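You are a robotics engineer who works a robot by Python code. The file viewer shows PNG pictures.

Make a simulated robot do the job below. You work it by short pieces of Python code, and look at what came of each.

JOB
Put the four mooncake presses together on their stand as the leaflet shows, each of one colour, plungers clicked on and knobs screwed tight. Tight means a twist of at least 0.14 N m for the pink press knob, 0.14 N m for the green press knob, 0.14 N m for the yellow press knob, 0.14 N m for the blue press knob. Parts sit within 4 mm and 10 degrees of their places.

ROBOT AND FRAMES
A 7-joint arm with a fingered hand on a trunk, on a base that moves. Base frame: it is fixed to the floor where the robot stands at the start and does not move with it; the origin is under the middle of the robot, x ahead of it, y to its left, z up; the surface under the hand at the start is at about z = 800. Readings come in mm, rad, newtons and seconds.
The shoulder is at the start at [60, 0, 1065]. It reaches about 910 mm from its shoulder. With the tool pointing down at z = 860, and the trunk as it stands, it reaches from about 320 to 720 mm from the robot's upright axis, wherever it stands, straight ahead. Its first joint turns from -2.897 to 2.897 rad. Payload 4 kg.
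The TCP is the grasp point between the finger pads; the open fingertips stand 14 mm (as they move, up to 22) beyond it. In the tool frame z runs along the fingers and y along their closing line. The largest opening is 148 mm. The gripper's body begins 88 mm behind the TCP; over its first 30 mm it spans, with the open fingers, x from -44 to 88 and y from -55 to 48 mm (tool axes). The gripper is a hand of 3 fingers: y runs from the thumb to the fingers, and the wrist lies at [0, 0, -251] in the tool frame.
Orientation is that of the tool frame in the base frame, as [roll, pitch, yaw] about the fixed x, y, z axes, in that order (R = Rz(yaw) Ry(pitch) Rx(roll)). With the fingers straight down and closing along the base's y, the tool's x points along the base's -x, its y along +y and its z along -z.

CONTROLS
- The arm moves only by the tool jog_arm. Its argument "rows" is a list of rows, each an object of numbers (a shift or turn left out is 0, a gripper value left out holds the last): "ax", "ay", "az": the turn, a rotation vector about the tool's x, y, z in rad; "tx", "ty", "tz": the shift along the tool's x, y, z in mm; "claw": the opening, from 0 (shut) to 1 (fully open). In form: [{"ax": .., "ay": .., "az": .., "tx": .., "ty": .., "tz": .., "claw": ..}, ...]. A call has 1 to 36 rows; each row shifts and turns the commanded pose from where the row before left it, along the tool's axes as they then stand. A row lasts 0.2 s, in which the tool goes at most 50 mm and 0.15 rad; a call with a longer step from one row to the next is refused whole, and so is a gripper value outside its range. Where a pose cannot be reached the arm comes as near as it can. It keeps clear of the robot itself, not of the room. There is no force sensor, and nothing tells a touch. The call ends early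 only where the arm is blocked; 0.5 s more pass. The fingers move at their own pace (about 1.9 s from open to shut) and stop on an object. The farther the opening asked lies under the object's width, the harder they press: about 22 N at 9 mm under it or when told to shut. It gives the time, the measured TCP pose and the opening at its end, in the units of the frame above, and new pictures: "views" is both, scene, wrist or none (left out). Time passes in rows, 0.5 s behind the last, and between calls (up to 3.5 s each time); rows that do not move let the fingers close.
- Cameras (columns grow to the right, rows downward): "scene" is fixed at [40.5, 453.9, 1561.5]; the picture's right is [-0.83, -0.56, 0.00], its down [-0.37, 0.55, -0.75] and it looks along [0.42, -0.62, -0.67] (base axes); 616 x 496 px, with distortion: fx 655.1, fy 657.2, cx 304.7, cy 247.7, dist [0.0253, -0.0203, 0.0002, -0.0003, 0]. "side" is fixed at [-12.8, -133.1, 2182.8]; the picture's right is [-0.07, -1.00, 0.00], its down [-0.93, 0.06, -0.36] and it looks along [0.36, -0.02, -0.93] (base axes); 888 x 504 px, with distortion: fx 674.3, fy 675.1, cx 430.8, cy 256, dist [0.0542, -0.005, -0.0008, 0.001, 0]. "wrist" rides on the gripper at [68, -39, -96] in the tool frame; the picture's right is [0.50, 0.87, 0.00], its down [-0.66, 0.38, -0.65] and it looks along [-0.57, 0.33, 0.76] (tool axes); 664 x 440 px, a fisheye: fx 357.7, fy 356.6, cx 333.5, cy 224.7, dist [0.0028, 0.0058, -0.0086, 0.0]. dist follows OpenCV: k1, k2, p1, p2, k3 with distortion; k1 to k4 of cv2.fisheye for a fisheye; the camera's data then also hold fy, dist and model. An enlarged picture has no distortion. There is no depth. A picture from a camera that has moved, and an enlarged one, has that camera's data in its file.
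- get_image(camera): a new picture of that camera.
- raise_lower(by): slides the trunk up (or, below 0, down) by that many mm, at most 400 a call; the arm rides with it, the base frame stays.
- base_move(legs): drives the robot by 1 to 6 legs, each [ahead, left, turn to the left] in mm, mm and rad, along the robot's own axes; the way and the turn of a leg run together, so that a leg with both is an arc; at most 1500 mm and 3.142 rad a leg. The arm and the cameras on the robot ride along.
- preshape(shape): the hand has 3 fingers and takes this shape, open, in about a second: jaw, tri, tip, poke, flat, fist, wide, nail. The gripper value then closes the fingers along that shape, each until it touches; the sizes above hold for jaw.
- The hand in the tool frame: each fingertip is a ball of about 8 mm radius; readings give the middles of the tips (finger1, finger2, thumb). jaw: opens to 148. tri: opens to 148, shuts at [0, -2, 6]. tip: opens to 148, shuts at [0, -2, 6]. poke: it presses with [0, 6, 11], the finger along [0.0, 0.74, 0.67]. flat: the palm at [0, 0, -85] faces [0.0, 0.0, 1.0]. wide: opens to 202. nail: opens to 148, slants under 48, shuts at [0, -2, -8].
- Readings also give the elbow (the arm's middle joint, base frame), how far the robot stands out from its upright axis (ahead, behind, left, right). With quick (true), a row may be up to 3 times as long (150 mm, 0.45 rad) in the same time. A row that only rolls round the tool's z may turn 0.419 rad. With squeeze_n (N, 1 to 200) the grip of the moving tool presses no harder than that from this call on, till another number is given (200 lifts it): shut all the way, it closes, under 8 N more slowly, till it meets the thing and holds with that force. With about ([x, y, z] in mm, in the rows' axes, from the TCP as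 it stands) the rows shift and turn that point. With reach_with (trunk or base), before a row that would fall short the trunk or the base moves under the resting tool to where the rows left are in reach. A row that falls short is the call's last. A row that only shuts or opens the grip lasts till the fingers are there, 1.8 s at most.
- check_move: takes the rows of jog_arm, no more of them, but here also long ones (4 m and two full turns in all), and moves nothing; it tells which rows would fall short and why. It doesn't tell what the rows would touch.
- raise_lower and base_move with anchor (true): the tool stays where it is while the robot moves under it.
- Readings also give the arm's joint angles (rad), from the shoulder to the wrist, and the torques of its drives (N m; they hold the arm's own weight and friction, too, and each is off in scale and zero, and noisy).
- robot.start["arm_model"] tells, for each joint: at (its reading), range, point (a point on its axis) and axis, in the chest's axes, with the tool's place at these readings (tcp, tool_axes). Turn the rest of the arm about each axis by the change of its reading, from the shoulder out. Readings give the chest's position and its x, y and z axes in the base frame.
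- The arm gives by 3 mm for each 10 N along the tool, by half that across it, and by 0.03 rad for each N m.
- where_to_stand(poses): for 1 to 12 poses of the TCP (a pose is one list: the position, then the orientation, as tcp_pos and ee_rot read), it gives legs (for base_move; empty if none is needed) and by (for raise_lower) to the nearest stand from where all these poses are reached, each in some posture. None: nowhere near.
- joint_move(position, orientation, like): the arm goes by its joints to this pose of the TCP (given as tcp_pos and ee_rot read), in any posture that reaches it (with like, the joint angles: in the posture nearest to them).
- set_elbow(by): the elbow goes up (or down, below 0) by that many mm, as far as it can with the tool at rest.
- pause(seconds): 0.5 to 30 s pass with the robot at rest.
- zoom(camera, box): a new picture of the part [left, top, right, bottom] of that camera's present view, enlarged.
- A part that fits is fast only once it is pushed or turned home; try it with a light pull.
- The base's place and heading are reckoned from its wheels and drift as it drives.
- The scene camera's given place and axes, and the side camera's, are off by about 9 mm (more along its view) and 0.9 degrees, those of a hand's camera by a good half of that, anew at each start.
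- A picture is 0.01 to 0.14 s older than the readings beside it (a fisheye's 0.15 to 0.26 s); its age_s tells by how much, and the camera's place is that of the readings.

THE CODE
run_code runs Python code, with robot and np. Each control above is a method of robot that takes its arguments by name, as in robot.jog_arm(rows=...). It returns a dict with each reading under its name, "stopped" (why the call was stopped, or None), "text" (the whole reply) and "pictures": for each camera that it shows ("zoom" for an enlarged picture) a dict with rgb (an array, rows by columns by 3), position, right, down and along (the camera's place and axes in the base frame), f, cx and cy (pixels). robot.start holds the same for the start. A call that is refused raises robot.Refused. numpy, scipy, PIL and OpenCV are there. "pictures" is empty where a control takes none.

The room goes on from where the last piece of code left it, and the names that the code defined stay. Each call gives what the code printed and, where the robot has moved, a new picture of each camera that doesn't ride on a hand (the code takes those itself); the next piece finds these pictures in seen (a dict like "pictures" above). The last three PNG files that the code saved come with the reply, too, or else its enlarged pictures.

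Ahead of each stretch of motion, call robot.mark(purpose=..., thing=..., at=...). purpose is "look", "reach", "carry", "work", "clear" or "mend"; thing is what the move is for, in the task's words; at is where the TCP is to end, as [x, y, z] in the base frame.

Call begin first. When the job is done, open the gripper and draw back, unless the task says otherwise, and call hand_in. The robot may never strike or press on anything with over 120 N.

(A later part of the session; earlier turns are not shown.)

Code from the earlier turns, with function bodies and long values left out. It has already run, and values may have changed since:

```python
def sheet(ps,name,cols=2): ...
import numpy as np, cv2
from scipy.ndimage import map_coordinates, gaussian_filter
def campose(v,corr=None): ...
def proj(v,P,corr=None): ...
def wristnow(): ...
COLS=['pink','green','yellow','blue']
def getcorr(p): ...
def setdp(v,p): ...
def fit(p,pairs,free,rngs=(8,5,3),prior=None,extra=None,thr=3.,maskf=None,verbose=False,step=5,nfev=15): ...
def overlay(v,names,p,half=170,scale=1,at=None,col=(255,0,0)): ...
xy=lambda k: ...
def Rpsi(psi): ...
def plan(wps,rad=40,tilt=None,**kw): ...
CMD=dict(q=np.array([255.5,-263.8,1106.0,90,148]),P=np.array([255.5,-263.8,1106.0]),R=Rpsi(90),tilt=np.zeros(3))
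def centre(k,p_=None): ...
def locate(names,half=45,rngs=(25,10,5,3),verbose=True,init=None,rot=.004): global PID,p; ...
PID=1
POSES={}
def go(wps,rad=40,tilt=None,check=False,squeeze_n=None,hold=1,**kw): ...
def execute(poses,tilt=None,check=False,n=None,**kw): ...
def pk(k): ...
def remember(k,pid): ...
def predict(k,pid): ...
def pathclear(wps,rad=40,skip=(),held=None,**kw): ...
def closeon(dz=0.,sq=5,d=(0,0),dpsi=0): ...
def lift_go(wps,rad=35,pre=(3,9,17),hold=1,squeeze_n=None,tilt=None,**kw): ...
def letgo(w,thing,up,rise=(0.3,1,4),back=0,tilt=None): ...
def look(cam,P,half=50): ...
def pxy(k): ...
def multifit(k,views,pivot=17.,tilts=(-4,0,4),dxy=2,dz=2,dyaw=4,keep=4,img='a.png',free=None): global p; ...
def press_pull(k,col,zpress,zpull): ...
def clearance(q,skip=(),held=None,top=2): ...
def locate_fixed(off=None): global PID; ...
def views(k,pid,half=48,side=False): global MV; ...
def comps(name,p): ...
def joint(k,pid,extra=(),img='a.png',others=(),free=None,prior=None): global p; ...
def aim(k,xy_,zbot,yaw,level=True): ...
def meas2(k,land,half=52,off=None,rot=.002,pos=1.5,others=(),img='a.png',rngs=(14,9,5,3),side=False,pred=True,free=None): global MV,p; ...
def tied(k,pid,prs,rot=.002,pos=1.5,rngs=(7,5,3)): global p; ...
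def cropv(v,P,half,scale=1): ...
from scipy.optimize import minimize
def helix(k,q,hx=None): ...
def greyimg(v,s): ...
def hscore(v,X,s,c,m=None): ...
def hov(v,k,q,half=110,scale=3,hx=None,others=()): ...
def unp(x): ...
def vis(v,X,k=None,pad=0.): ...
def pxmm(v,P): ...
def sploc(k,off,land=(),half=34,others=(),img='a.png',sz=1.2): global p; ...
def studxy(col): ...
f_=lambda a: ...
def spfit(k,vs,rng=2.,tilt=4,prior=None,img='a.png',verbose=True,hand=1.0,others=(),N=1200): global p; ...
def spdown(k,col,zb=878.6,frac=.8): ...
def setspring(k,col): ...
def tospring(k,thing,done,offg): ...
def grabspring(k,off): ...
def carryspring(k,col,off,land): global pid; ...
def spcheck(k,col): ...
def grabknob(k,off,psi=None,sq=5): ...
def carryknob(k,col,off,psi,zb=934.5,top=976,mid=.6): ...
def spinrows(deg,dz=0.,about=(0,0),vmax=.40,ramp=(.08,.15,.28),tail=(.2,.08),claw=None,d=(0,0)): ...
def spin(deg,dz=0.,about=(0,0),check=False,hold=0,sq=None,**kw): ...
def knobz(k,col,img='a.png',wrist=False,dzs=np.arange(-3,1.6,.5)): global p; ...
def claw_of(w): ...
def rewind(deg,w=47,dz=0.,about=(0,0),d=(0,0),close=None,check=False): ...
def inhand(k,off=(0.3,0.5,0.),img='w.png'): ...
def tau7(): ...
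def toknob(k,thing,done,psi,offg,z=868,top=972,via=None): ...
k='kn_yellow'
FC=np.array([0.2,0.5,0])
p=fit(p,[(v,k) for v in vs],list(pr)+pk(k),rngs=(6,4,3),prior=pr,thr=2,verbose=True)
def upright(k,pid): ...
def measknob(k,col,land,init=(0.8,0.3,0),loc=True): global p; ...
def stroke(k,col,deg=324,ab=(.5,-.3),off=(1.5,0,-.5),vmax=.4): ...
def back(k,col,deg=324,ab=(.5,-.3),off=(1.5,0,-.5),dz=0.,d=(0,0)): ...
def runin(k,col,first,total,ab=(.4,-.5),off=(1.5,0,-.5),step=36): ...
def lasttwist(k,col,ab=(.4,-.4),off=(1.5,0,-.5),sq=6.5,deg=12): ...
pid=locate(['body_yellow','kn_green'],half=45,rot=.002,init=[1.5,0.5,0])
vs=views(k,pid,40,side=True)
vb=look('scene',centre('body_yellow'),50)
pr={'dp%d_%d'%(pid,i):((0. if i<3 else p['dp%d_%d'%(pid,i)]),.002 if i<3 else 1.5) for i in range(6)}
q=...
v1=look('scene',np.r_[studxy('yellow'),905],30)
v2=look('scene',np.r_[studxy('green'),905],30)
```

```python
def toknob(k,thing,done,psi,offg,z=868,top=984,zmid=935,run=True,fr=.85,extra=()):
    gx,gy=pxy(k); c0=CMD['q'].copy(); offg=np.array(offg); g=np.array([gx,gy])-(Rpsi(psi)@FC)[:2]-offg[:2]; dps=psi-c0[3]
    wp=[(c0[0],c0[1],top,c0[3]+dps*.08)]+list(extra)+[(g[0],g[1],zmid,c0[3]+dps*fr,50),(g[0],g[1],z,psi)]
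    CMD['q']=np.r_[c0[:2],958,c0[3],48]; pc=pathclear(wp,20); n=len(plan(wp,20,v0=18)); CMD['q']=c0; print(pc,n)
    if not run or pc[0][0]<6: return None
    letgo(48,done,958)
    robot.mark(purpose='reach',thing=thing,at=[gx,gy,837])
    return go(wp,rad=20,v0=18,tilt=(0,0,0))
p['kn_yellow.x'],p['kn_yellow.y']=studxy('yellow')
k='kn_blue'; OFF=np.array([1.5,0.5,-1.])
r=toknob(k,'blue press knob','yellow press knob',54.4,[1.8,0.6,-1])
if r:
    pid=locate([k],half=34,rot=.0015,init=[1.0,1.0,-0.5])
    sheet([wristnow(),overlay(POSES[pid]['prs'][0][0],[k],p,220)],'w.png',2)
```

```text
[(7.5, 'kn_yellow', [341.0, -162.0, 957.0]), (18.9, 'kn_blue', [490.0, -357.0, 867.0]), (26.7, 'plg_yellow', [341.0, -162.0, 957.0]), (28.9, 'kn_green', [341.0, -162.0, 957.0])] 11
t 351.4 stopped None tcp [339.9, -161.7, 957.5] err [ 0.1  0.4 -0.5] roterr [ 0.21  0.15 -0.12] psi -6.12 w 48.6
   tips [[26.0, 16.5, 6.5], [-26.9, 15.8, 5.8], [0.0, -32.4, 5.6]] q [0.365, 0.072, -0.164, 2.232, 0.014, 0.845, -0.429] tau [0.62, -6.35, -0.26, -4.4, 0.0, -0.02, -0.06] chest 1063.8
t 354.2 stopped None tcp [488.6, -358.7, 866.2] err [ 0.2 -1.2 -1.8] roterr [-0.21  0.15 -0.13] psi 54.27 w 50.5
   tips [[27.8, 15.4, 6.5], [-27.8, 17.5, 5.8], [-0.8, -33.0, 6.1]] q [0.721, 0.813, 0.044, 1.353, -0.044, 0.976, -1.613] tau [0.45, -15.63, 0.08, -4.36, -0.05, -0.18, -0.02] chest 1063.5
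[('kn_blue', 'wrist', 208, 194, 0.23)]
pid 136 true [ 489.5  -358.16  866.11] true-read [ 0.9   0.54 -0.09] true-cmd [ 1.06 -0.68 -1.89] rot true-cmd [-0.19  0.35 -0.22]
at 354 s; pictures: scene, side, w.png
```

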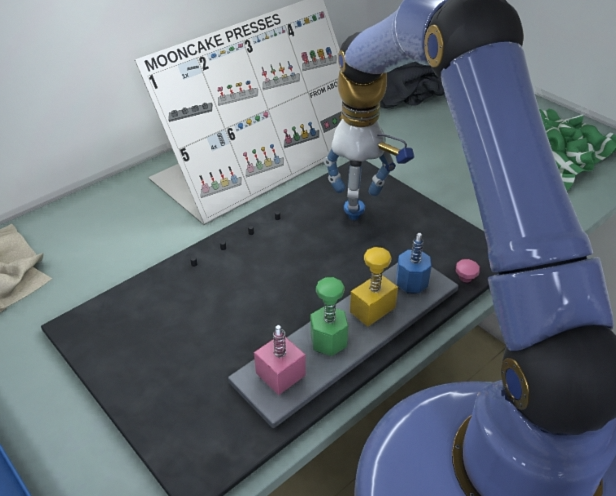

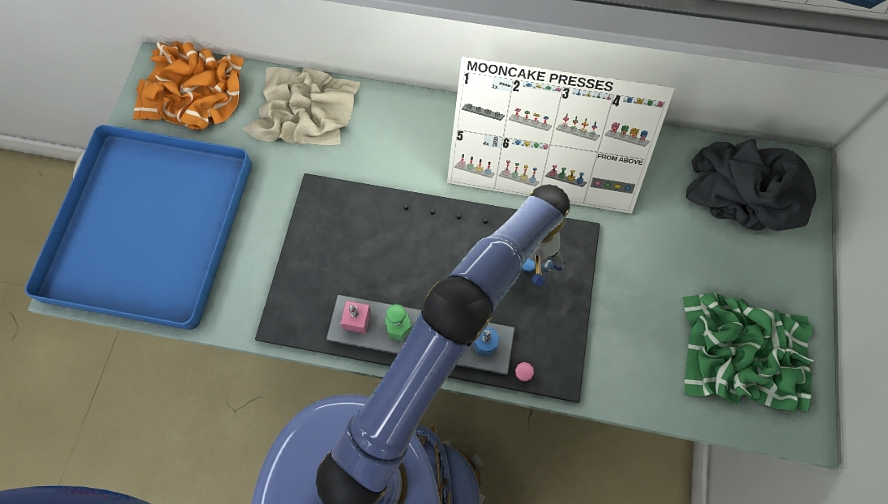

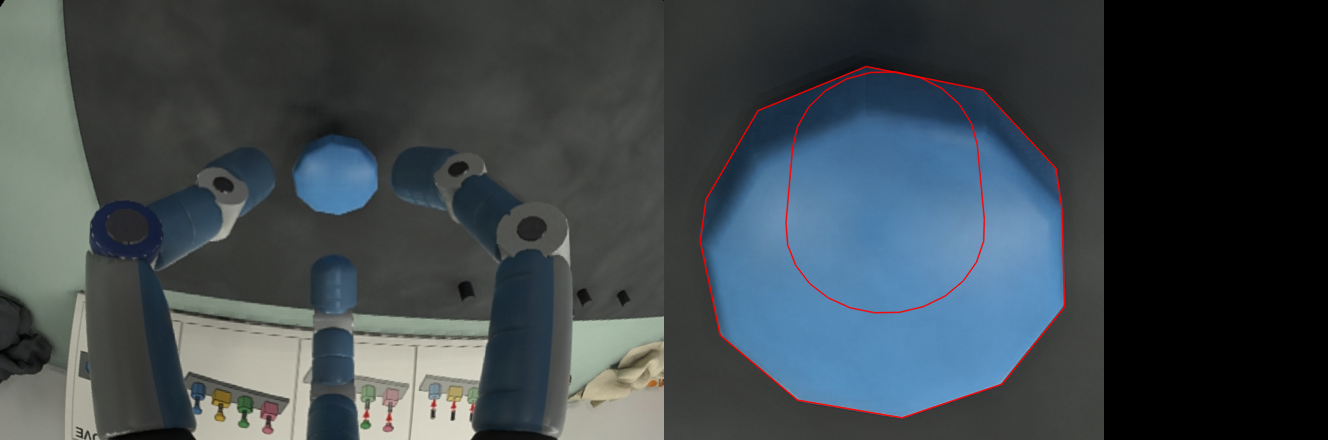

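```python
def fixedfit(n,cams=('scene','side'),half=45,free=None,prior=None,rngs=(12,6,3),store=True):
    global p
    vs=[look(c_,centre(n),half) for c_ in cams]
    for v in vs: v.pop('hand',None)
    q=fit(p,[(v,n) for v in vs],free or [n+'.x',n+'.y',n+'.dz',n+'.yaw'],rngs=rngs,thr=2,prior=prior)
    print(n,[round(float(q[x]),2) for x in pk(n)],'bottom',round(q['zmat']+q[n+'.dz'],2),[i[1:] for i in q['_info']])
    if store:
        for s in pk(n): p[s]=q[s]
    return vs
def studfit(col,cams=('scene','side')):
    """stud's flat top, from its bright disc"""
    P=np.r_[studxy(col),930.8]; vs=[look(c_,P,26) for c_ in cams]; c=getcorr(p); a=np.linspace(0,2*np.pi,48,endpoint=False); E=np.c_[np.cos(a),np.sin(a),0*a]
    G=[gaussian_filter(np.asarray(v['rgb']).astype(float).mean(-1),1.) for v in vs]
    def sc(x):
        t=0
        for v,g in zip(vs,G):
            U1=proj(v,x+E*2.7,c); U2=proj(v,x+E*3.4,c); t+=np.tanh((map_coordinates(g,U1[:,::-1].T,order=1)-map_coordinates(g,U2[:,::-1].T,order=1))/80).mean()
        return t
    g=np.arange(-1.5,1.51,.3); x=max((P+[a_,b_,0] for a_ in g for b_ in g),key=sc)
    res=minimize(lambda y:-sc(y),x,method='Nelder-Mead',options=dict(xatol=.01,fatol=1e-5,initial_simplex=x+np.r_[np.zeros((1,3)),np.eye(3)*.2]))
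    print(col,'stud top',res.x.round(2),'shift',(res.x-P).round(2),round(-res.fun,2)); return res.x
v1=fixedfit('kn_green'); v2=fixedfit('body_pink',half=60); v3=fixedfit('body_blue',half=60); v4=fixedfit('body_green',half=60)
xp=studfit('pink'); xb=studfit('blue')
sheet([overlay(v1[0],['kn_green'],p,200),overlay(v1[1],['kn_green'],p,200),overlay(v2[1],['body_pink','plg_pink'],p,200),overlay(v3[1],['body_blue','plg_blue'],p,200)],'a.png',4)
```

```text
kn_green [363.89, -73.39, 105.63, 0.0, 0.0, -1242.37] bottom 919.38 [('scene', 91, 88, 0.23), ('side', 53, 47, 0.22)]
body_pink [387.2, 13.12, 18.38, 0.0, 0.0, 75.84] bottom 832.13 [('scene', 201, 133, 0.54), ('side', 135, 115, 0.21)]
body_blue [319.61, -248.08, 18.32, 0.0, 0.0, -15.14] bottom 832.07 [('scene', 152, 108, 0.48), ('side', 79, 74, 0.22)]
body_green [363.88, -73.44, 18.59, 0.0, 0.0, 41.11] bottom 832.34 [('scene', 179, 131, 0.45), ('side', 80, 68, 0.27)]
pink stud top [386.69  13.76 930.99] shift [-0.06 -0.29  0.19] 1.43
blue stud top [ 318.71 -248.09  931.13] shift [-0.11  0.31  0.33] 1.22
at 354 s; pictures: a.png
```

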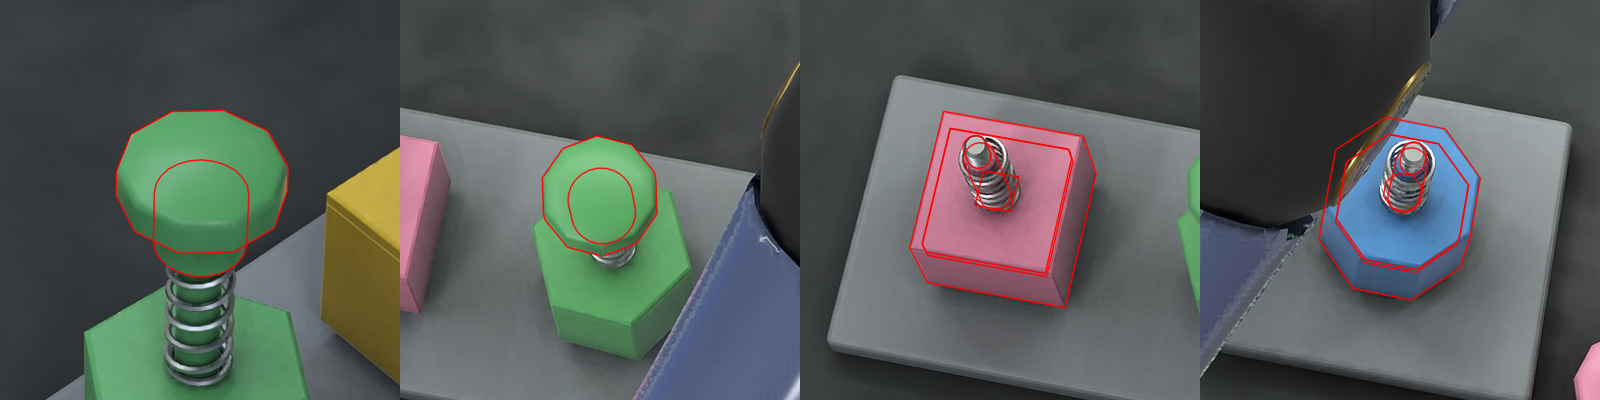

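```python
p['plg_pink.x'],p['plg_pink.y']=xp[:2]; p['plg_blue.x'],p['plg_blue.y']=xb[:2]
for i in range(2):
    v=fixedfit('body_yellow',cams=('scene',),half=55,prior={'body_yellow.dz':(18.5,.1)})
v5=fixedfit('kn_yellow',cams=('scene',),prior={'kn_yellow.x':(341.3,.2),'kn_yellow.y':(-160.9,.2)})
v4=fixedfit('body_green',half=50)
def play(a,c,n): 
    h=180/n; x=np.cos(np.radians(h))*(a+c)/a
    return h-np.degrees(np.arccos(x)) if x<1 else np.inf
for c_ in (.4,.5,.6,.7,.8,.9,1.0): print(c_,'body: sq %.1f hex %.1f oct %.1f rect %.1f'%(play(20.5,c_,4),play(20.5,c_,6),play(20.5,c_,8),np.degrees(c_/25.5)),'| key: sq %.1f hex %.1f oct %.1f rect %.1f'%(play(6.57,c_,4),play(6.57,c_,6),play(6.57,c_,8),np.degrees(c_/9.28)))
sheet([overlay(v[0],['body_yellow'],p,250,1.5),overlay(v4[0],['body_green'],p,250,1.5)],'a.png',2)
```

```text
body_yellow [341.34, -161.53, 18.58, 0.0, 0.0, 74.73] bottom 832.33 [('scene', 200, 129, 0.63)]
body_yellow [341.34, -161.54, 18.58, 0.0, 0.0, 74.7] bottom 832.33 [('scene', 202, 134, 0.56)]
kn_yellow [340.9, -161.0, 105.92, 0.0, 0.0, -1216.53] bottom 919.67 [('scene', 90, 88, 0.31)]
body_green [363.88, -73.43, 18.6, 0.0, 0.0, 41.17] bottom 832.35 [('scene', 181, 133, 0.39), ('side', 80, 68, 0.26)]
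0.4 body: sq 1.1 hex 2.0 oct 2.9 rect 0.9 | key: sq 3.6 hex 6.7 oct 11.1 rect 2.5
0.5 body: sq 1.4 hex 2.5 oct 3.7 rect 1.1 | key: sq 4.5 hex 8.7 oct 16.3 rect 3.1
0.6 body: sq 1.7 hex 3.0 oct 4.5 rect 1.3 | key: sq 5.5 hex 10.9 oct inf rect 3.7
0.7 body: sq 2.0 hex 3.6 oct 5.3 rect 1.6 | key: sq 6.5 hex 13.4 oct inf rect 4.3
0.8 body: sq 2.3 hex 4.1 oct 6.2 rect 1.8 | key: sq 7.5 hex 16.3 oct inf rect 4.9
0.9 body: sq 2.6 hex 4.7 oct 7.2 rect 2.0 | key: sq 8.5 hex 20.0 oct inf rect 5.6
1.0 body: sq 2.9 hex 5.3 oct 8.2 rect 2.2 | key: sq 9.6 hex 26.2 oct inf rect 6.2
at 354 s; pictures: a.png
```

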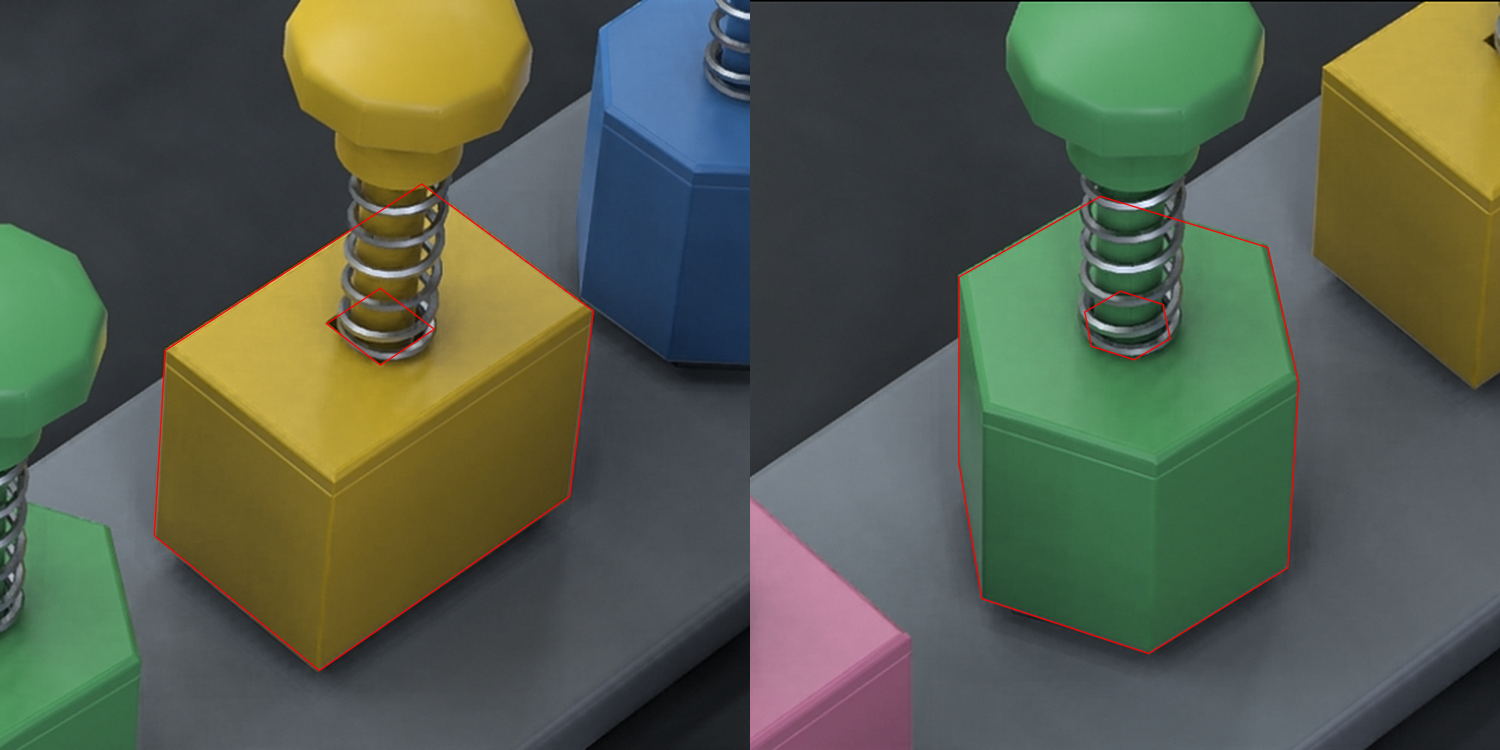

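```python
for c_ in COLS: p['body_%s.dz'%c_]=18.6
k='kn_blue'
grabknob(k,[1.2,-0.4,-1.6])
for s in ('.dz','.rx','.ry'): p[k+s]=0.
def heldknob(k,off):
    global p
    pid=locate_fixed(np.array(off)); vs=views(k,pid,34)
    multifit(k,vs[:1],pivot=19.,tilts=(-3,0,3),dxy=2.1,dz=1,dyaw=2,keep=3,img=None)
    print((POSES[pid]['true'][1]-CMD['P']).round(2)); remember(k,pid)
    sheet([overlay(vs[0],[k],p,320),overlay(vs[1],[k],p,213,1.5)],'a.png',2); return pid
pid=heldknob(k,[1.2,-0.4,-1.2])
```

```text
t 355.2 stopped None tcp [489.0, -355.9, 837.9] err [-0.   0.6 -0.7] roterr [-0.07  0.26 -0.24] psi 54.16 w 50.5
   tips [[27.8, 15.4, 6.5], [-27.8, 17.5, 5.8], [-0.8, -33.0, 6.1]] q [0.717, 0.859, 0.044, 1.367, -0.045, 0.918, -1.607] tau [0.51, -15.77, 0.12, -4.4, -0.07, -0.18, -0.04] chest 1063.5
t 356.5 stopped None tcp [488.9, -356.0, 838.2] err [-0.1  0.5 -0.4] roterr [-0.13  0.17 -0.24] psi 54.16 w 33.0
   tips [[19.8, 11.3, 6.2], [-22.3, 13.6, 6.0], [0.2, -24.1, 5.9]] q [0.717, 0.859, 0.044, 1.367, -0.045, 0.918, -1.607] tau [0.7, -14.99, 0.19, -4.61, -0.07, -0.13, -0.08] chest 1063.5
 cand 5.4 143 [(166, 143, 0.27)] [491.04, -356.4, -0.22, -0.01, -0.55, 18.72]
 cand 5.4 145 [(168, 145, 0.29)] [490.94, -356.38, -0.15, 0.04, -0.43, 18.73]
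 cand 5.3 145 [(168, 145, 0.29)] [490.94, -356.38, -0.15, 0.04, -0.43, 18.73]
kn_blue [490.94, -356.38, -0.15, 0.04, -0.43, 18.73] bottom z 813.6
[ 1.2 -0.4 -1.2]
in hand [-0.34  0.92 23.79]
at 357 s; pictures: scene, side, a.png
```

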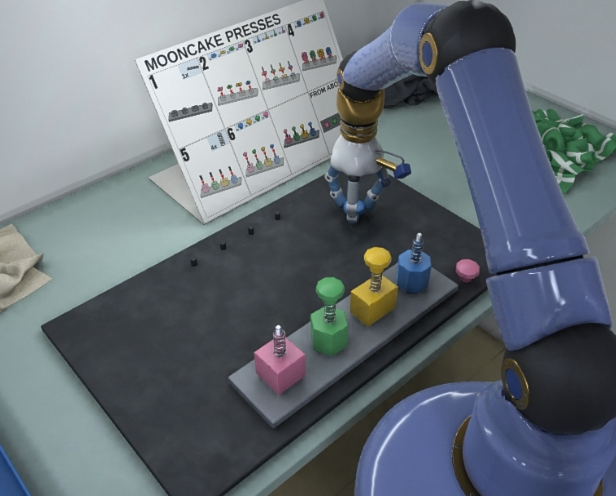

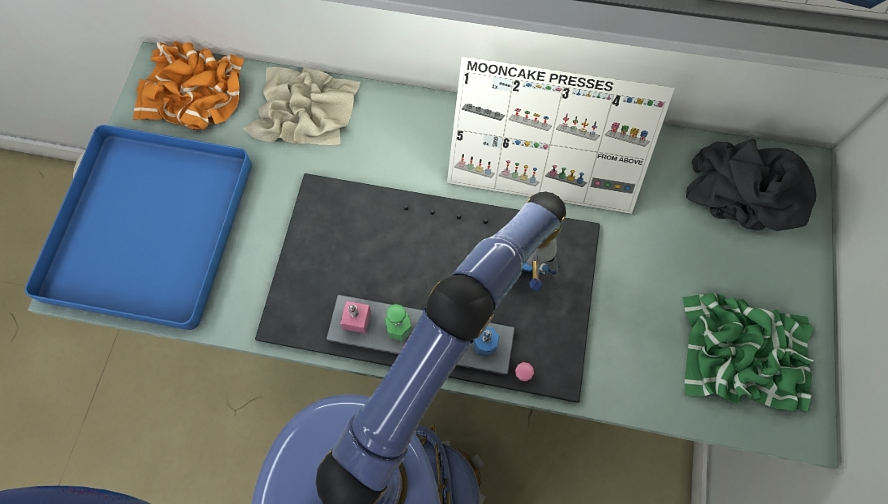

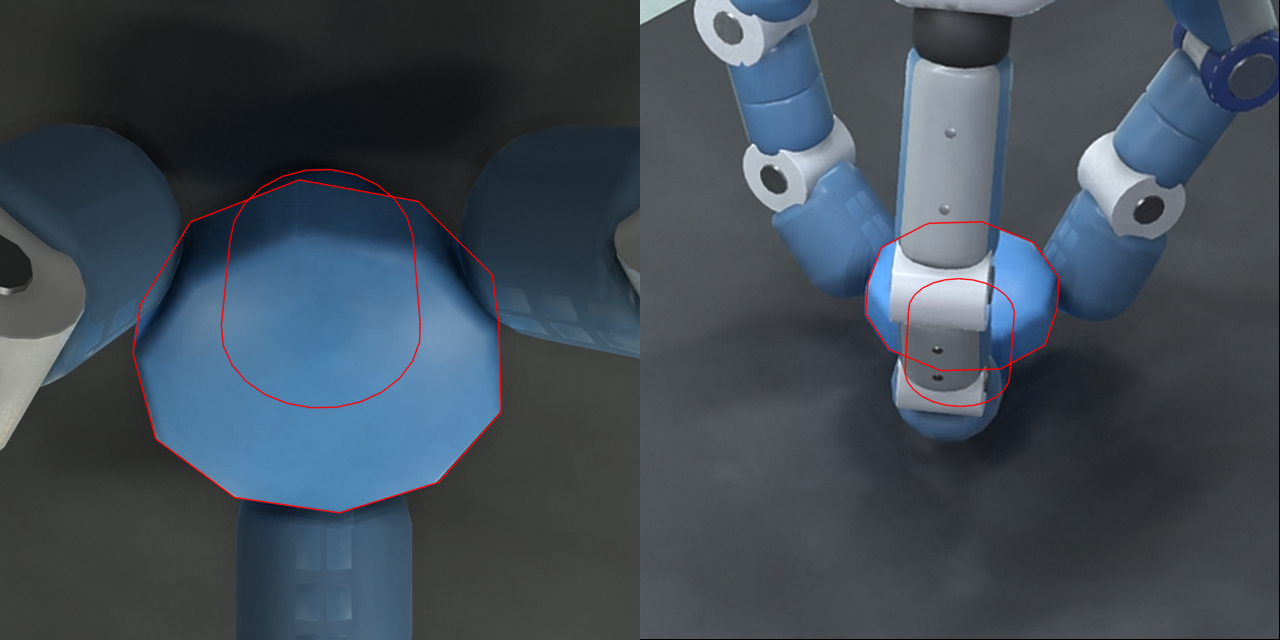

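```python
wp=carryknob(k,'blue',[1.8,-0.5,-1.0],108,zb=935,top=976,mid=.5)
print(go(wp,rad=18,check=True)[:120])
r=lift_go(wp,rad=18,pre=(3,9,17),v1=4)
pid=measknob(k,'blue',['body_blue','kn_yellow','body_yellow'],init=(1.2,.5,0))
```

```text
[(3.1, 'plg_blue', [318.0, -248.0, 959.0]), (17.2, 'sp4', [318.0, -248.0, 959.0]), (40.4, 'kn_yellow', [318.0, -248.0, 959.0]), (73.8, 'body_blue', [355.0, -271.0, 975.0])]
every row is in reach
fingertips at the last pose, as now bent (base frame): [[294.0, -243.0, 953.0], [334.0, -230.0, 95
t 359.8 stopped None tcp [318.0, -247.1, 960.4] err [1.1 1.5 0.6] roterr [-0.01 -0.06 -0.38] psi 107.62 w 34.2
   tips [[20.6, 11.5, 6.3], [-22.3, 13.6, 6.0], [0.2, -24.1, 5.9]] q [0.997, 0.155, 0.251, 2.119, -0.049, 0.873, -2.599] tau [0.45, -7.58, 0.22, -4.67, -0.11, -0.06, -0.02] chest 1063.5
[('body_blue', 'wrist', 168, 116, 0.66), ('kn_yellow', 'wrist', 148, 105, 0.61), ('body_yellow', 'wrist', 74, 48, 0.35)]
pid 138 true [ 318.96 -247.06  961.86] true-read [0.96 0.04 1.46] true-cmd [2.09 1.51 2.07] rot true-cmd [-0.37 -0.21 -0.28]
 cand 5.9 125 [(143, 125, 0.24)] [319.17, -246.18, 124.15, -0.38, -1.1, 73.26]
 cand 5.9 125 [(143, 125, 0.23)] [319.17, -246.19, 124.15, -0.39, -1.1, 73.26]
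kn_blue [319.17, -246.18, 124.15, -0.38, -1.1, 73.26] bottom z 937.9
[('body_blue', 'wrist', 185, 109, 0.84), ('kn_yellow', 'wrist', 147, 108, 0.7), ('body_yellow', 'wrist', 73, 48, 0.39), ('kn_blue', 'wrist', 139, 122, 0.25), ('kn_blue', 'scene', 67, 40, 0.81)]
true-cmd [2.   1.63 2.  ] [319.47, -245.7, 123.66, -0.05, -1.55, 73.12] bottom 937.41 off stud [0.76 2.39]
in hand [-0.9   1.2  24.37]
at 360 s; pictures: scene, side, a.png
```

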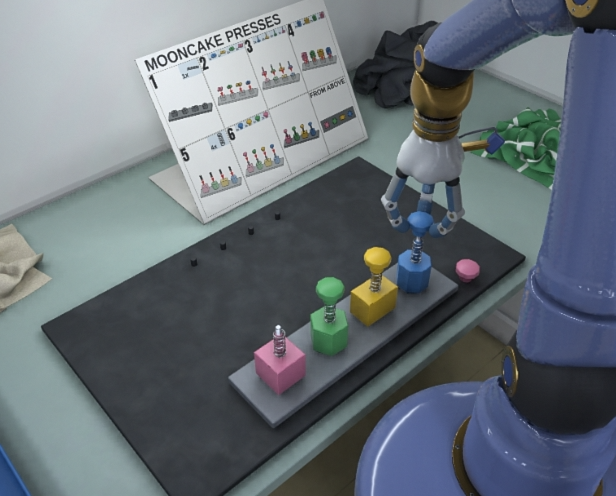

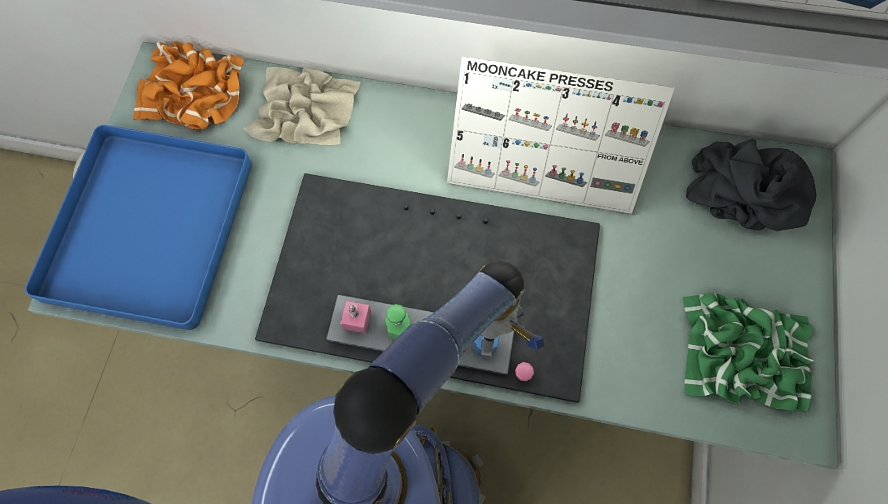

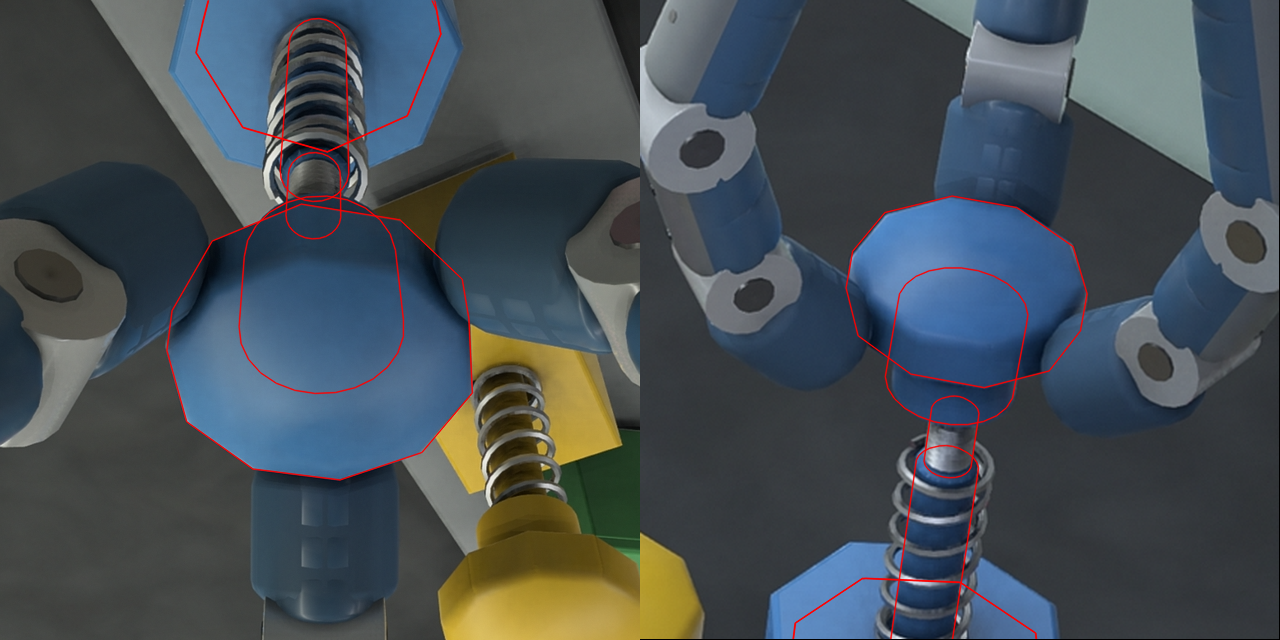

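```python
c0=CMD['q'].copy(); d=np.array([-.25,-2.0,-4.3,0,0])
r=execute([c0+d*a for a in (.4,.8,1,1)])
def lateral(k,col):
    """knob against its rod, from the sideways offsets in the wrist and scene pictures"""
    global p
    pid=locate_fixed(POSES[PID]['true'][1]-POSES[PID]['cmd'][1]); predict(k,pid); vs=views(k,pid,40); A=[];b=[]; ims=[]
    for v in vs:
        q=dict(p); q[k+'.rx']=q[k+'.ry']=0.; best=None
        if v['cam']=='wrist': setdp(v,p)
        cc=campose(v,getcorr(p))[1]; d=centre(k)-cc; e=np.array([d[1],-d[0]]); e/=np.linalg.norm(e)
        for s in (-1.2,0,1.2):
            q1=dict(q); q1[k+'.x']+=s*e[0]; q1[k+'.y']+=s*e[1]
            q1=fit(q1,[(v,k)],[k+'.x',k+'.y',k+'.dz',k+'.yaw'],rngs=(9,5,3),thr=2,prior={k+'.dz':(q[k+'.dz'],.5)}); n=q1['_info'][0][3]-30*(q1['_info'][0][4] or 3)
            if best is None or n>best[0]: best=(n,q1)
        q1=best[1]; bk=np.array([q1[k+'.x'],q1[k+'.y']])@e
        if v['cam']=='wrist':
            bn='body_'+col; vb=look('wrist',centre(bn)+[0,0,20],45); vb['pid']=pid
            q2=fit(q1,[(vb,bn)],[bn+'.x',bn+'.y',bn+'.dz'],rngs=(14,7,3),thr=2,prior={bn+'.dz':(p[bn+'.dz'],.5)}); sh=np.array([q2[bn+'.x']-p[bn+'.x'],q2[bn+'.y']-p[bn+'.y']])
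            bk-=sh@e; print('body seen shifted',sh.round(2),q2['_info'])
            for s_,x in zip(('.x','.y'),sh): q1['plg_'+col+s_]+=x
        A.append(e); b.append(bk-studxy(col)@e); print(v['cam'],'side offset',round(b[-1],2),'along',e.round(2),q1['_info'])
        ims.append(overlay(v,[k,'plg_'+col],q1,320) if v['cam']=='wrist' else overlay(v,[k,'plg_'+col],q1,213,1.5))
    d=np.linalg.solve(np.array(A),np.array(b)); print('knob off stud',d.round(2)); sheet(ims,'a.png',2); return d
d=lateral(k,'blue')
```

```text
t 360.7 stopped None tcp [316.3, -252.2, 954.6] err [-0.3 -1.6 -0.9] roterr [ 0.09  0.03 -0.38] psi 107.62 w 34.5
   tips [[20.6, 11.5, 6.3], [-22.3, 13.6, 6.0], [0.2, -24.1, 5.9]] q [1.0, 0.168, 0.246, 2.124, -0.052, 0.857, -2.602] tau [1.01, -8.16, 0.13, -4.18, -0.04, -0.06, -0.13] chest 1063.6
body seen shifted [0.18 0.58] [('body_blue', 'wrist', 199, 149, 0.6)]
wrist side offset -0.11 along [ 0.74 -0.67] [('kn_blue', 'wrist', 151, 116, 0.52)]
scene side offset 1.46 along [-0.93 -0.37] [('kn_blue', 'scene', 69, 64, 0.35)]
knob off stud [-1.14 -1.1 ]
at 361 s; pictures: scene, side, a.png
```

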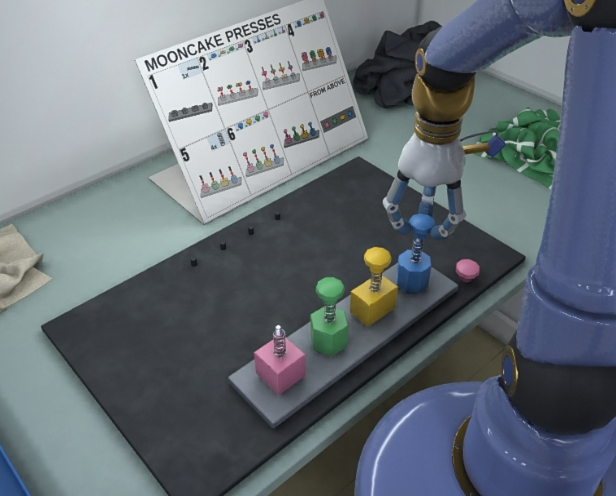

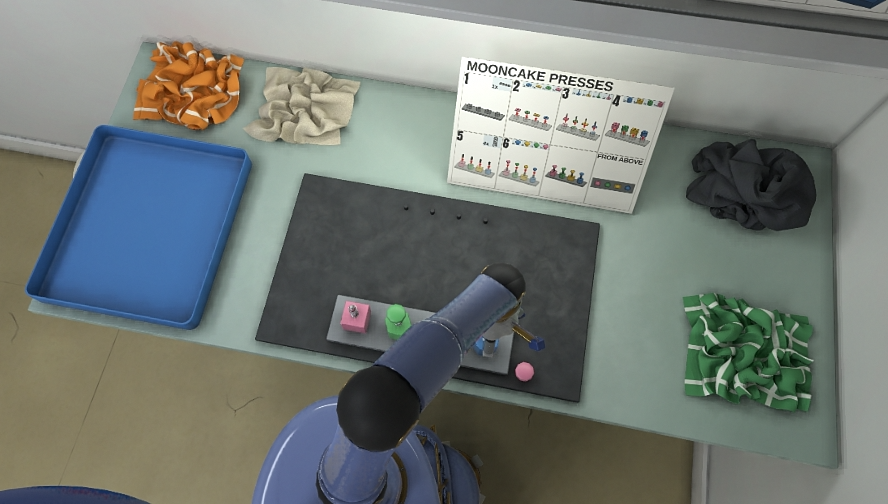

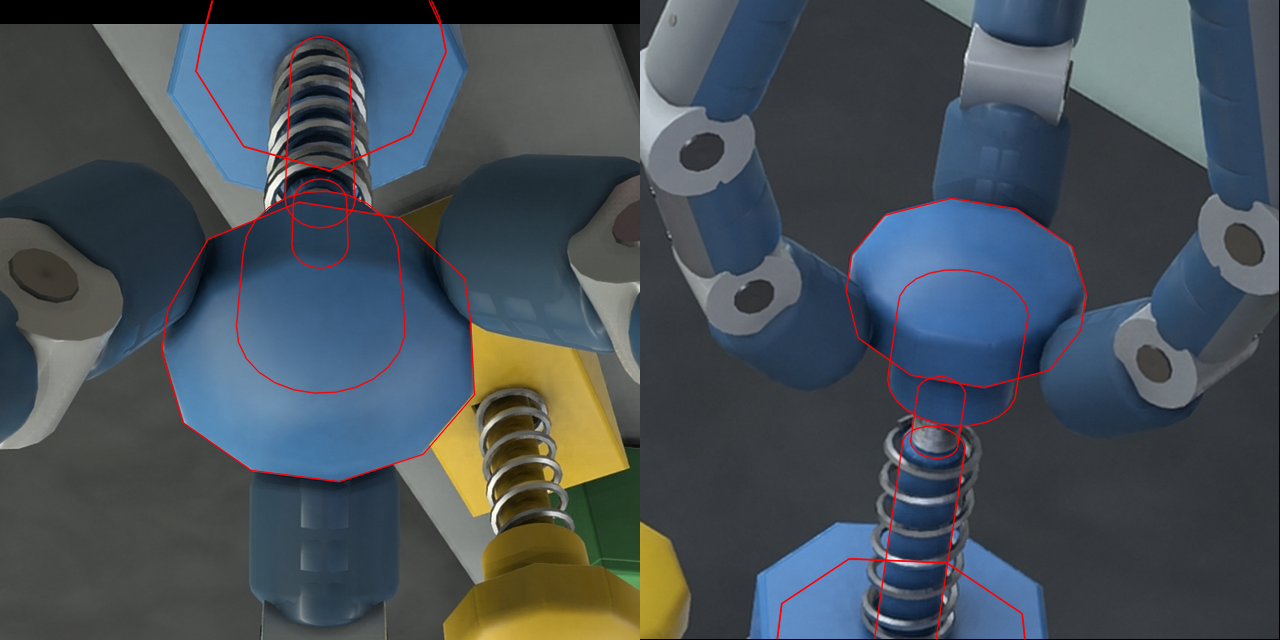

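```python
c0=CMD['q'].copy(); d=np.array([.9,.8])
r=execute([c0+[d[0],d[1],z,0,0] for z in (-.3,-2,-4.5,-7,-9,-10,-10)])
p[k+'.x'],p[k+'.y']=studxy('blue'); p[k+'.dz']=923-p['zmat']; p[k+'.rx']=p[k+'.ry']=0.
knobz(k,'blue'); t_,rel=inhand(k,off=(2,0,.5))
```

```text
t 362.4 stopped None tcp [318.9, -250.7, 946.3] err [ 1.4 -0.9  0.8] roterr [ 0.05 -0.04 -0.26] psi 107.74 w 34.9
   tips [[21.1, 11.5, 5.1], [-21.9, 12.6, 5.4], [0.2, -24.1, 5.9]] q [0.995, 0.185, 0.246, 2.135, -0.059, 0.827, -2.594] tau [0.71, -6.8, 0.31, -2.95, 0.03, -0.14, -0.05] chest 1063.6
kn_blue scene: bottom 923.73 yaw 73.4 slip 0.3 xy [-0.04 -0.02] [('kn_blue', 'scene', 70, 66, 0.37)]
wrist: knob in hand [ 0.09  0.76 22.39] yaw against hand 1.5 [('kn_blue', 'wrist', 149, 132, 0.56)]
at 362 s; pictures: scene, side, a.png, w.png
```

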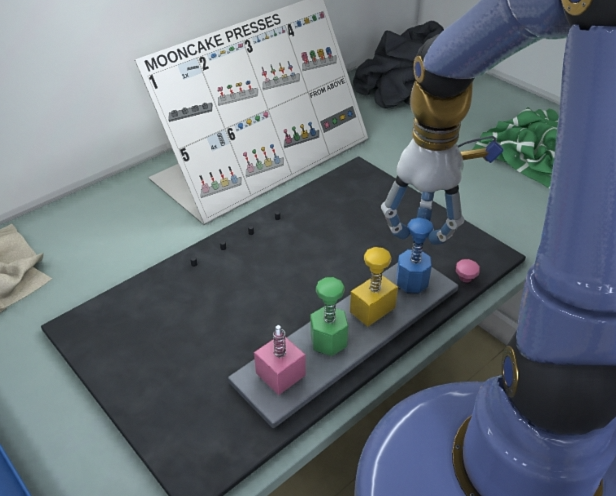

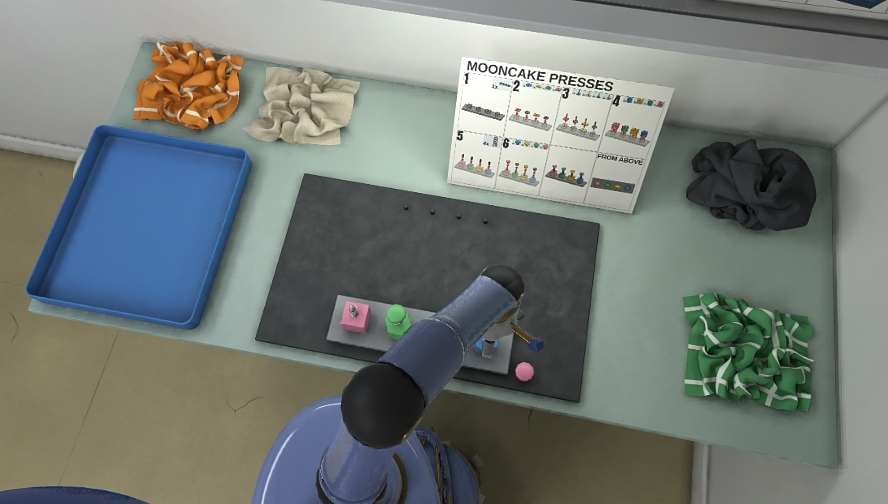

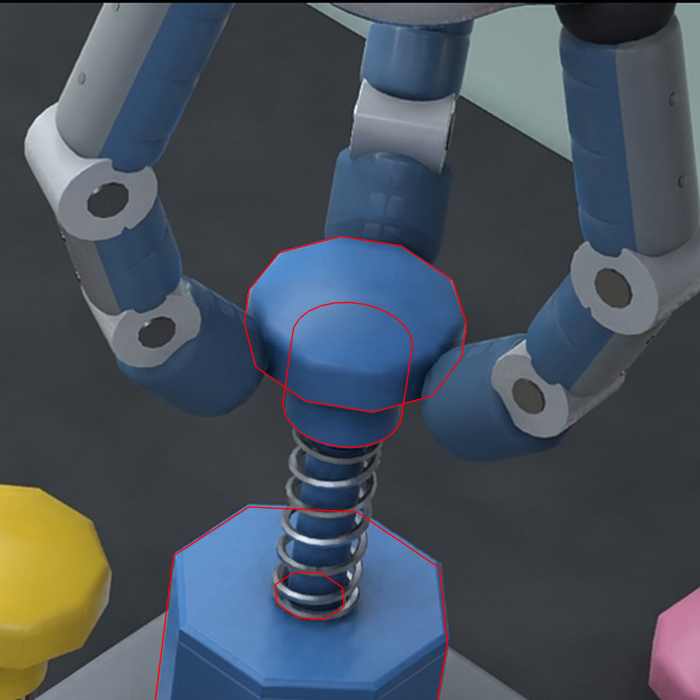

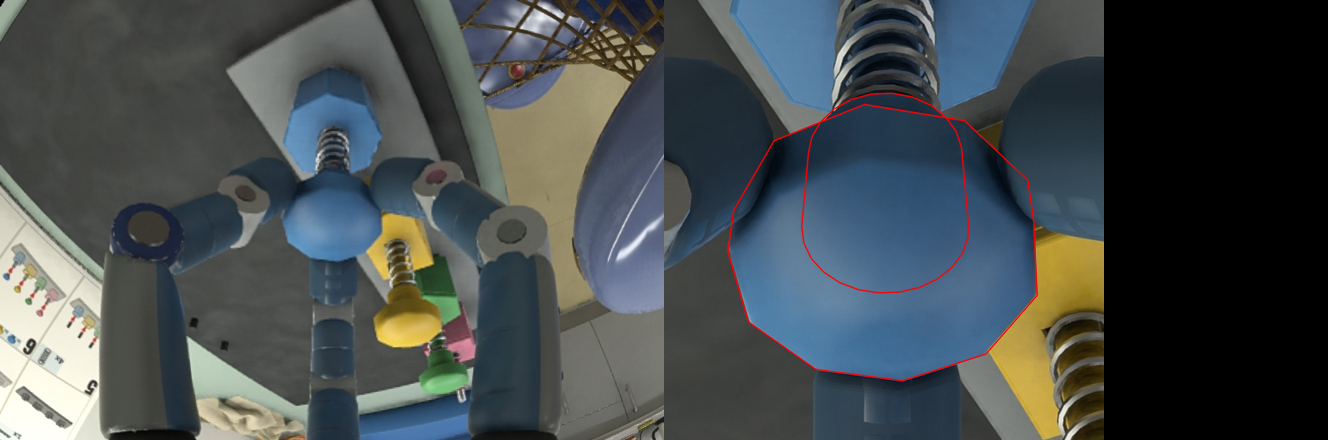

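```python
robot.mark(purpose='work',thing='blue press knob',at=[318.7,-248.1,942])
print(spin(312,check=True)[:60])
ab=(-.3,.3); off=(2,0,.5)
r=spin(312,-.8,about=ab,vmax=.38,hold=1); p[k+'.yaw']-=311; p[k+'.dz']-=1.0; TURN=312; inhand(k,off=off)
print(rewind(324,check=True)[:60])
back(k,'blue',ab=ab,off=off,dz=.9)
```

```text
every row is in reach
fingertips at the last pose, as now be
t 366.4 stopped None tcp [319.2, -249.7, 944.5] err [ 1.3  0.1 -0.2] roterr [ 0.2  -0.12 -0.42] psi 155.58 w 34.2
   tips [[21.1, 11.5, 5.1], [-21.9, 12.6, 5.4], [0.2, -24.1, 5.9]] q [0.314, 0.206, -0.503, 2.133, 0.14, 0.833, 2.665] tau [0.41, -6.64, -1.52, -3.65, -0.08, -0.08, -0.06] chest 1063.5
wrist: knob in hand [ 0.24  0.94 22.56] yaw against hand 2.3 [('kn_blue', 'wrist', 149, 121, 0.4)]
every row is in reach
fingertips at the last pose, as now be
t 372.1 stopped None tcp [318.9, -249.3, 944.6] err [ 1.3  0.5 -1. ] roterr [ 0.14  0.41 -0.29] psi 119.71 w 32.7
   tips [[21.0, 12.3, 5.7], [-22.4, 12.9, 5.9], [0.2, -24.1, 5.9]] q [0.976, 0.19, 0.23, 2.131, -0.063, 0.834, -2.796] tau [0.66, -7.87, 0.23, -4.02, -0.15, -0.19, -0.02] chest 1063.7
kn_blue scene: bottom 922.26 yaw -238.0 slip -0.4 xy [-0.21 -0.08] [('kn_blue', 'scene', 65, 60, 0.34)]
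wrist: knob in hand [ 0.32  0.91 22.79] yaw against hand 2.6 [('kn_blue', 'wrist', 147, 129, 0.55)]
at 372 s; pictures: scene, side, a.png, w.png
```

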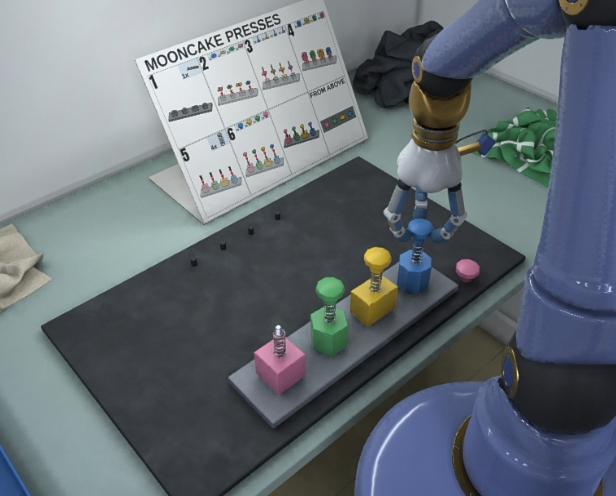

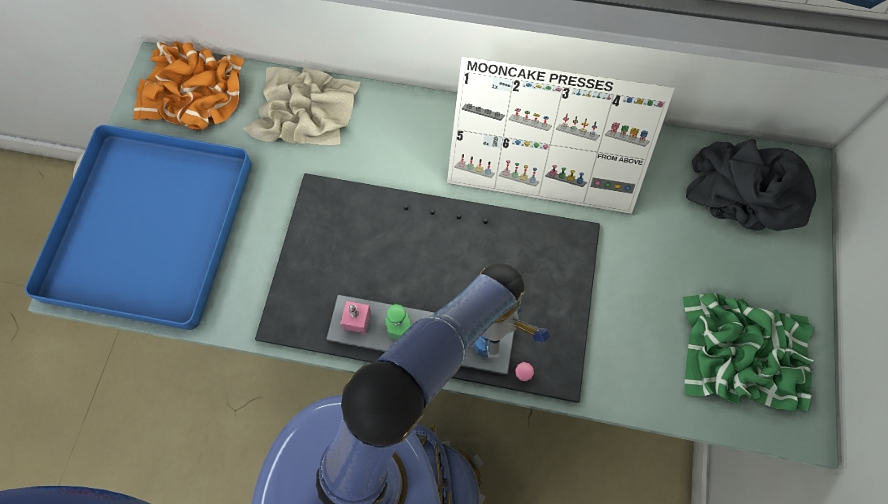

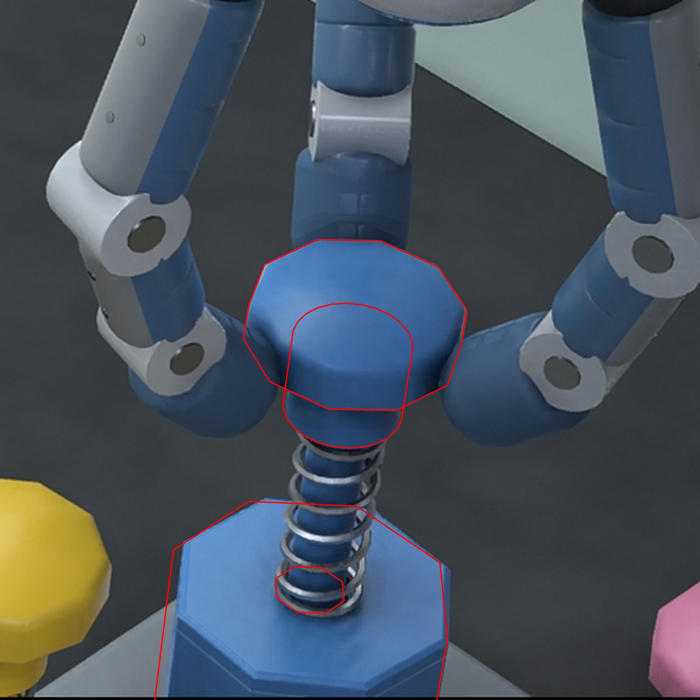

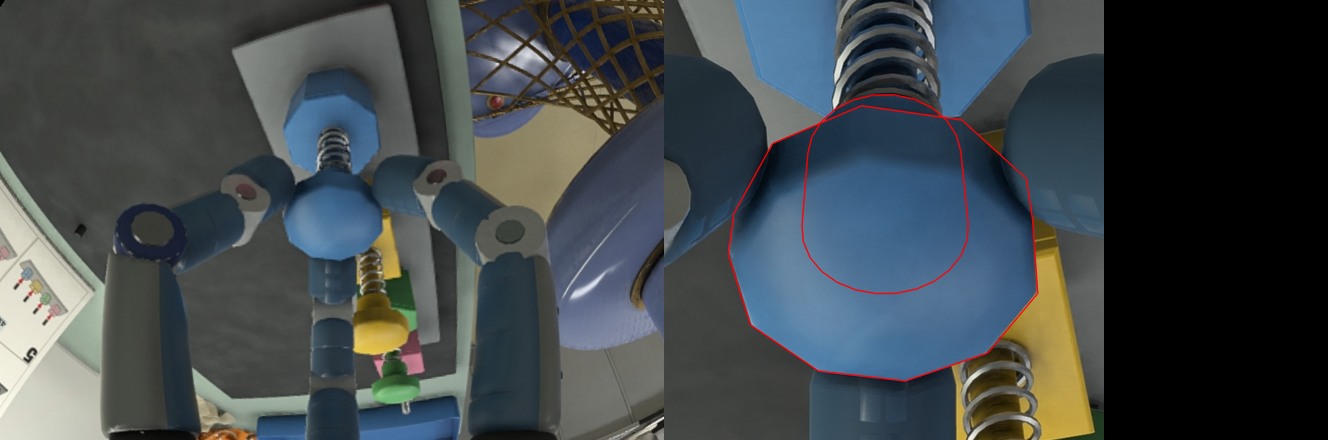

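```python
print(spin(330,check=True)[:60])
for i in range(2):
    stroke(k,'blue',330,ab=ab,off=off); TURN+=330
    if tau7()>.04: break
    back(k,'blue',330,ab=ab,off=off,dz=.2)
print(TURN)
```

```text
every row is in reach
fingertips at the last pose, as now be
t 376.2 stopped None tcp [318.2, -251.4, 945.2] err [ 0.4 -1.6  0.8] roterr [ 0.4   0.01 -0.26] psi 149.74 w 33.1
   tips [[20.2, 12.5, 5.4], [-22.1, 12.1, 5.9], [0.2, -24.1, 5.9]] q [0.332, 0.208, -0.485, 2.135, 0.138, 0.831, 2.768] tau [1.61, -7.83, -2.01, -3.71, -0.24, 0.0, -0.1] chest 1064.2
wrist: knob in hand [ 0.62  0.9  22.46] yaw against hand 3.4 [('kn_blue', 'wrist', 154, 121, 0.33)]
t 381.9 stopped None tcp [318.2, -251.1, 944.7] err [ 0.6 -1.3  0.1] roterr [ 0.38  0.09 -0.23] psi 119.77 w 31.7
   tips [[21.1, 12.5, 5.6], [-21.8, 13.6, 5.9], [0.2, -24.1, 5.9]] q [1.018, 0.192, 0.269, 2.133, -0.063, 0.829, -2.8] tau [0.79, -7.85, 0.15, -4.21, -0.15, -0.16, -0.07] chest 1062.4
kn_blue scene: bottom 921.4 yaw -567.0 slip 0.0 xy [-0.34 -0.13] [('kn_blue', 'scene', 66, 63, 0.3)]
wrist: knob in hand [ 0.41  0.39 22.32] yaw against hand -3.3 [('kn_blue', 'wrist', 150, 100, 0.69)]
t 385.9 stopped None tcp [317.0, -249.4, 942.9] err [-0.8  0.4 -0.6] roterr [ 0.34 -0.09 -0.55] psi 149.45 w 30.8
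   tips [[21.1, 12.5, 5.6], [-22.1, 12.5, 6.2], [0.2, -24.1, 5.9]] q [0.354, 0.206, -0.459, 2.136, 0.131, 0.826, 2.78] tau [0.46, -8.0, -1.5, -3.57, -0.21, 0.01, -0.04] chest 1064.5
wrist: knob in hand [ 0.82  0.69 22.15] yaw against hand -1.5 [('kn_blue', 'wrist', 150, 115, 0.41)]
t 391.6 stopped None tcp [316.8, -249.2, 943.1] err [-0.8  0.6 -0.6] roterr [ 0.08  0.38 -0.  ] psi 120.0 w 32.1
   tips [[21.1, 12.5, 5.6], [-22.4, 13.3, 6.5], [0.2, -24.1, 5.9]] q [0.962, 0.192, 0.213, 2.136, -0.058, 0.824, -2.806] tau [0.66, -7.85, 0.27, -4.19, -0.08, -0.18, -0.05] chest 1064.4
kn_blue scene: bottom 920.17 yaw -896.2 slip -0.2 xy [-0.01 -0.  ] [('kn_blue', 'scene', 66, 62, 0.36)]
wrist: knob in hand [-0.05  0.07 23.24] yaw against hand -8.5 [('kn_blue', 'wrist', 153, 117, 0.57)]
972
at 392 s; pictures: scene, side, a.png, w.png
```

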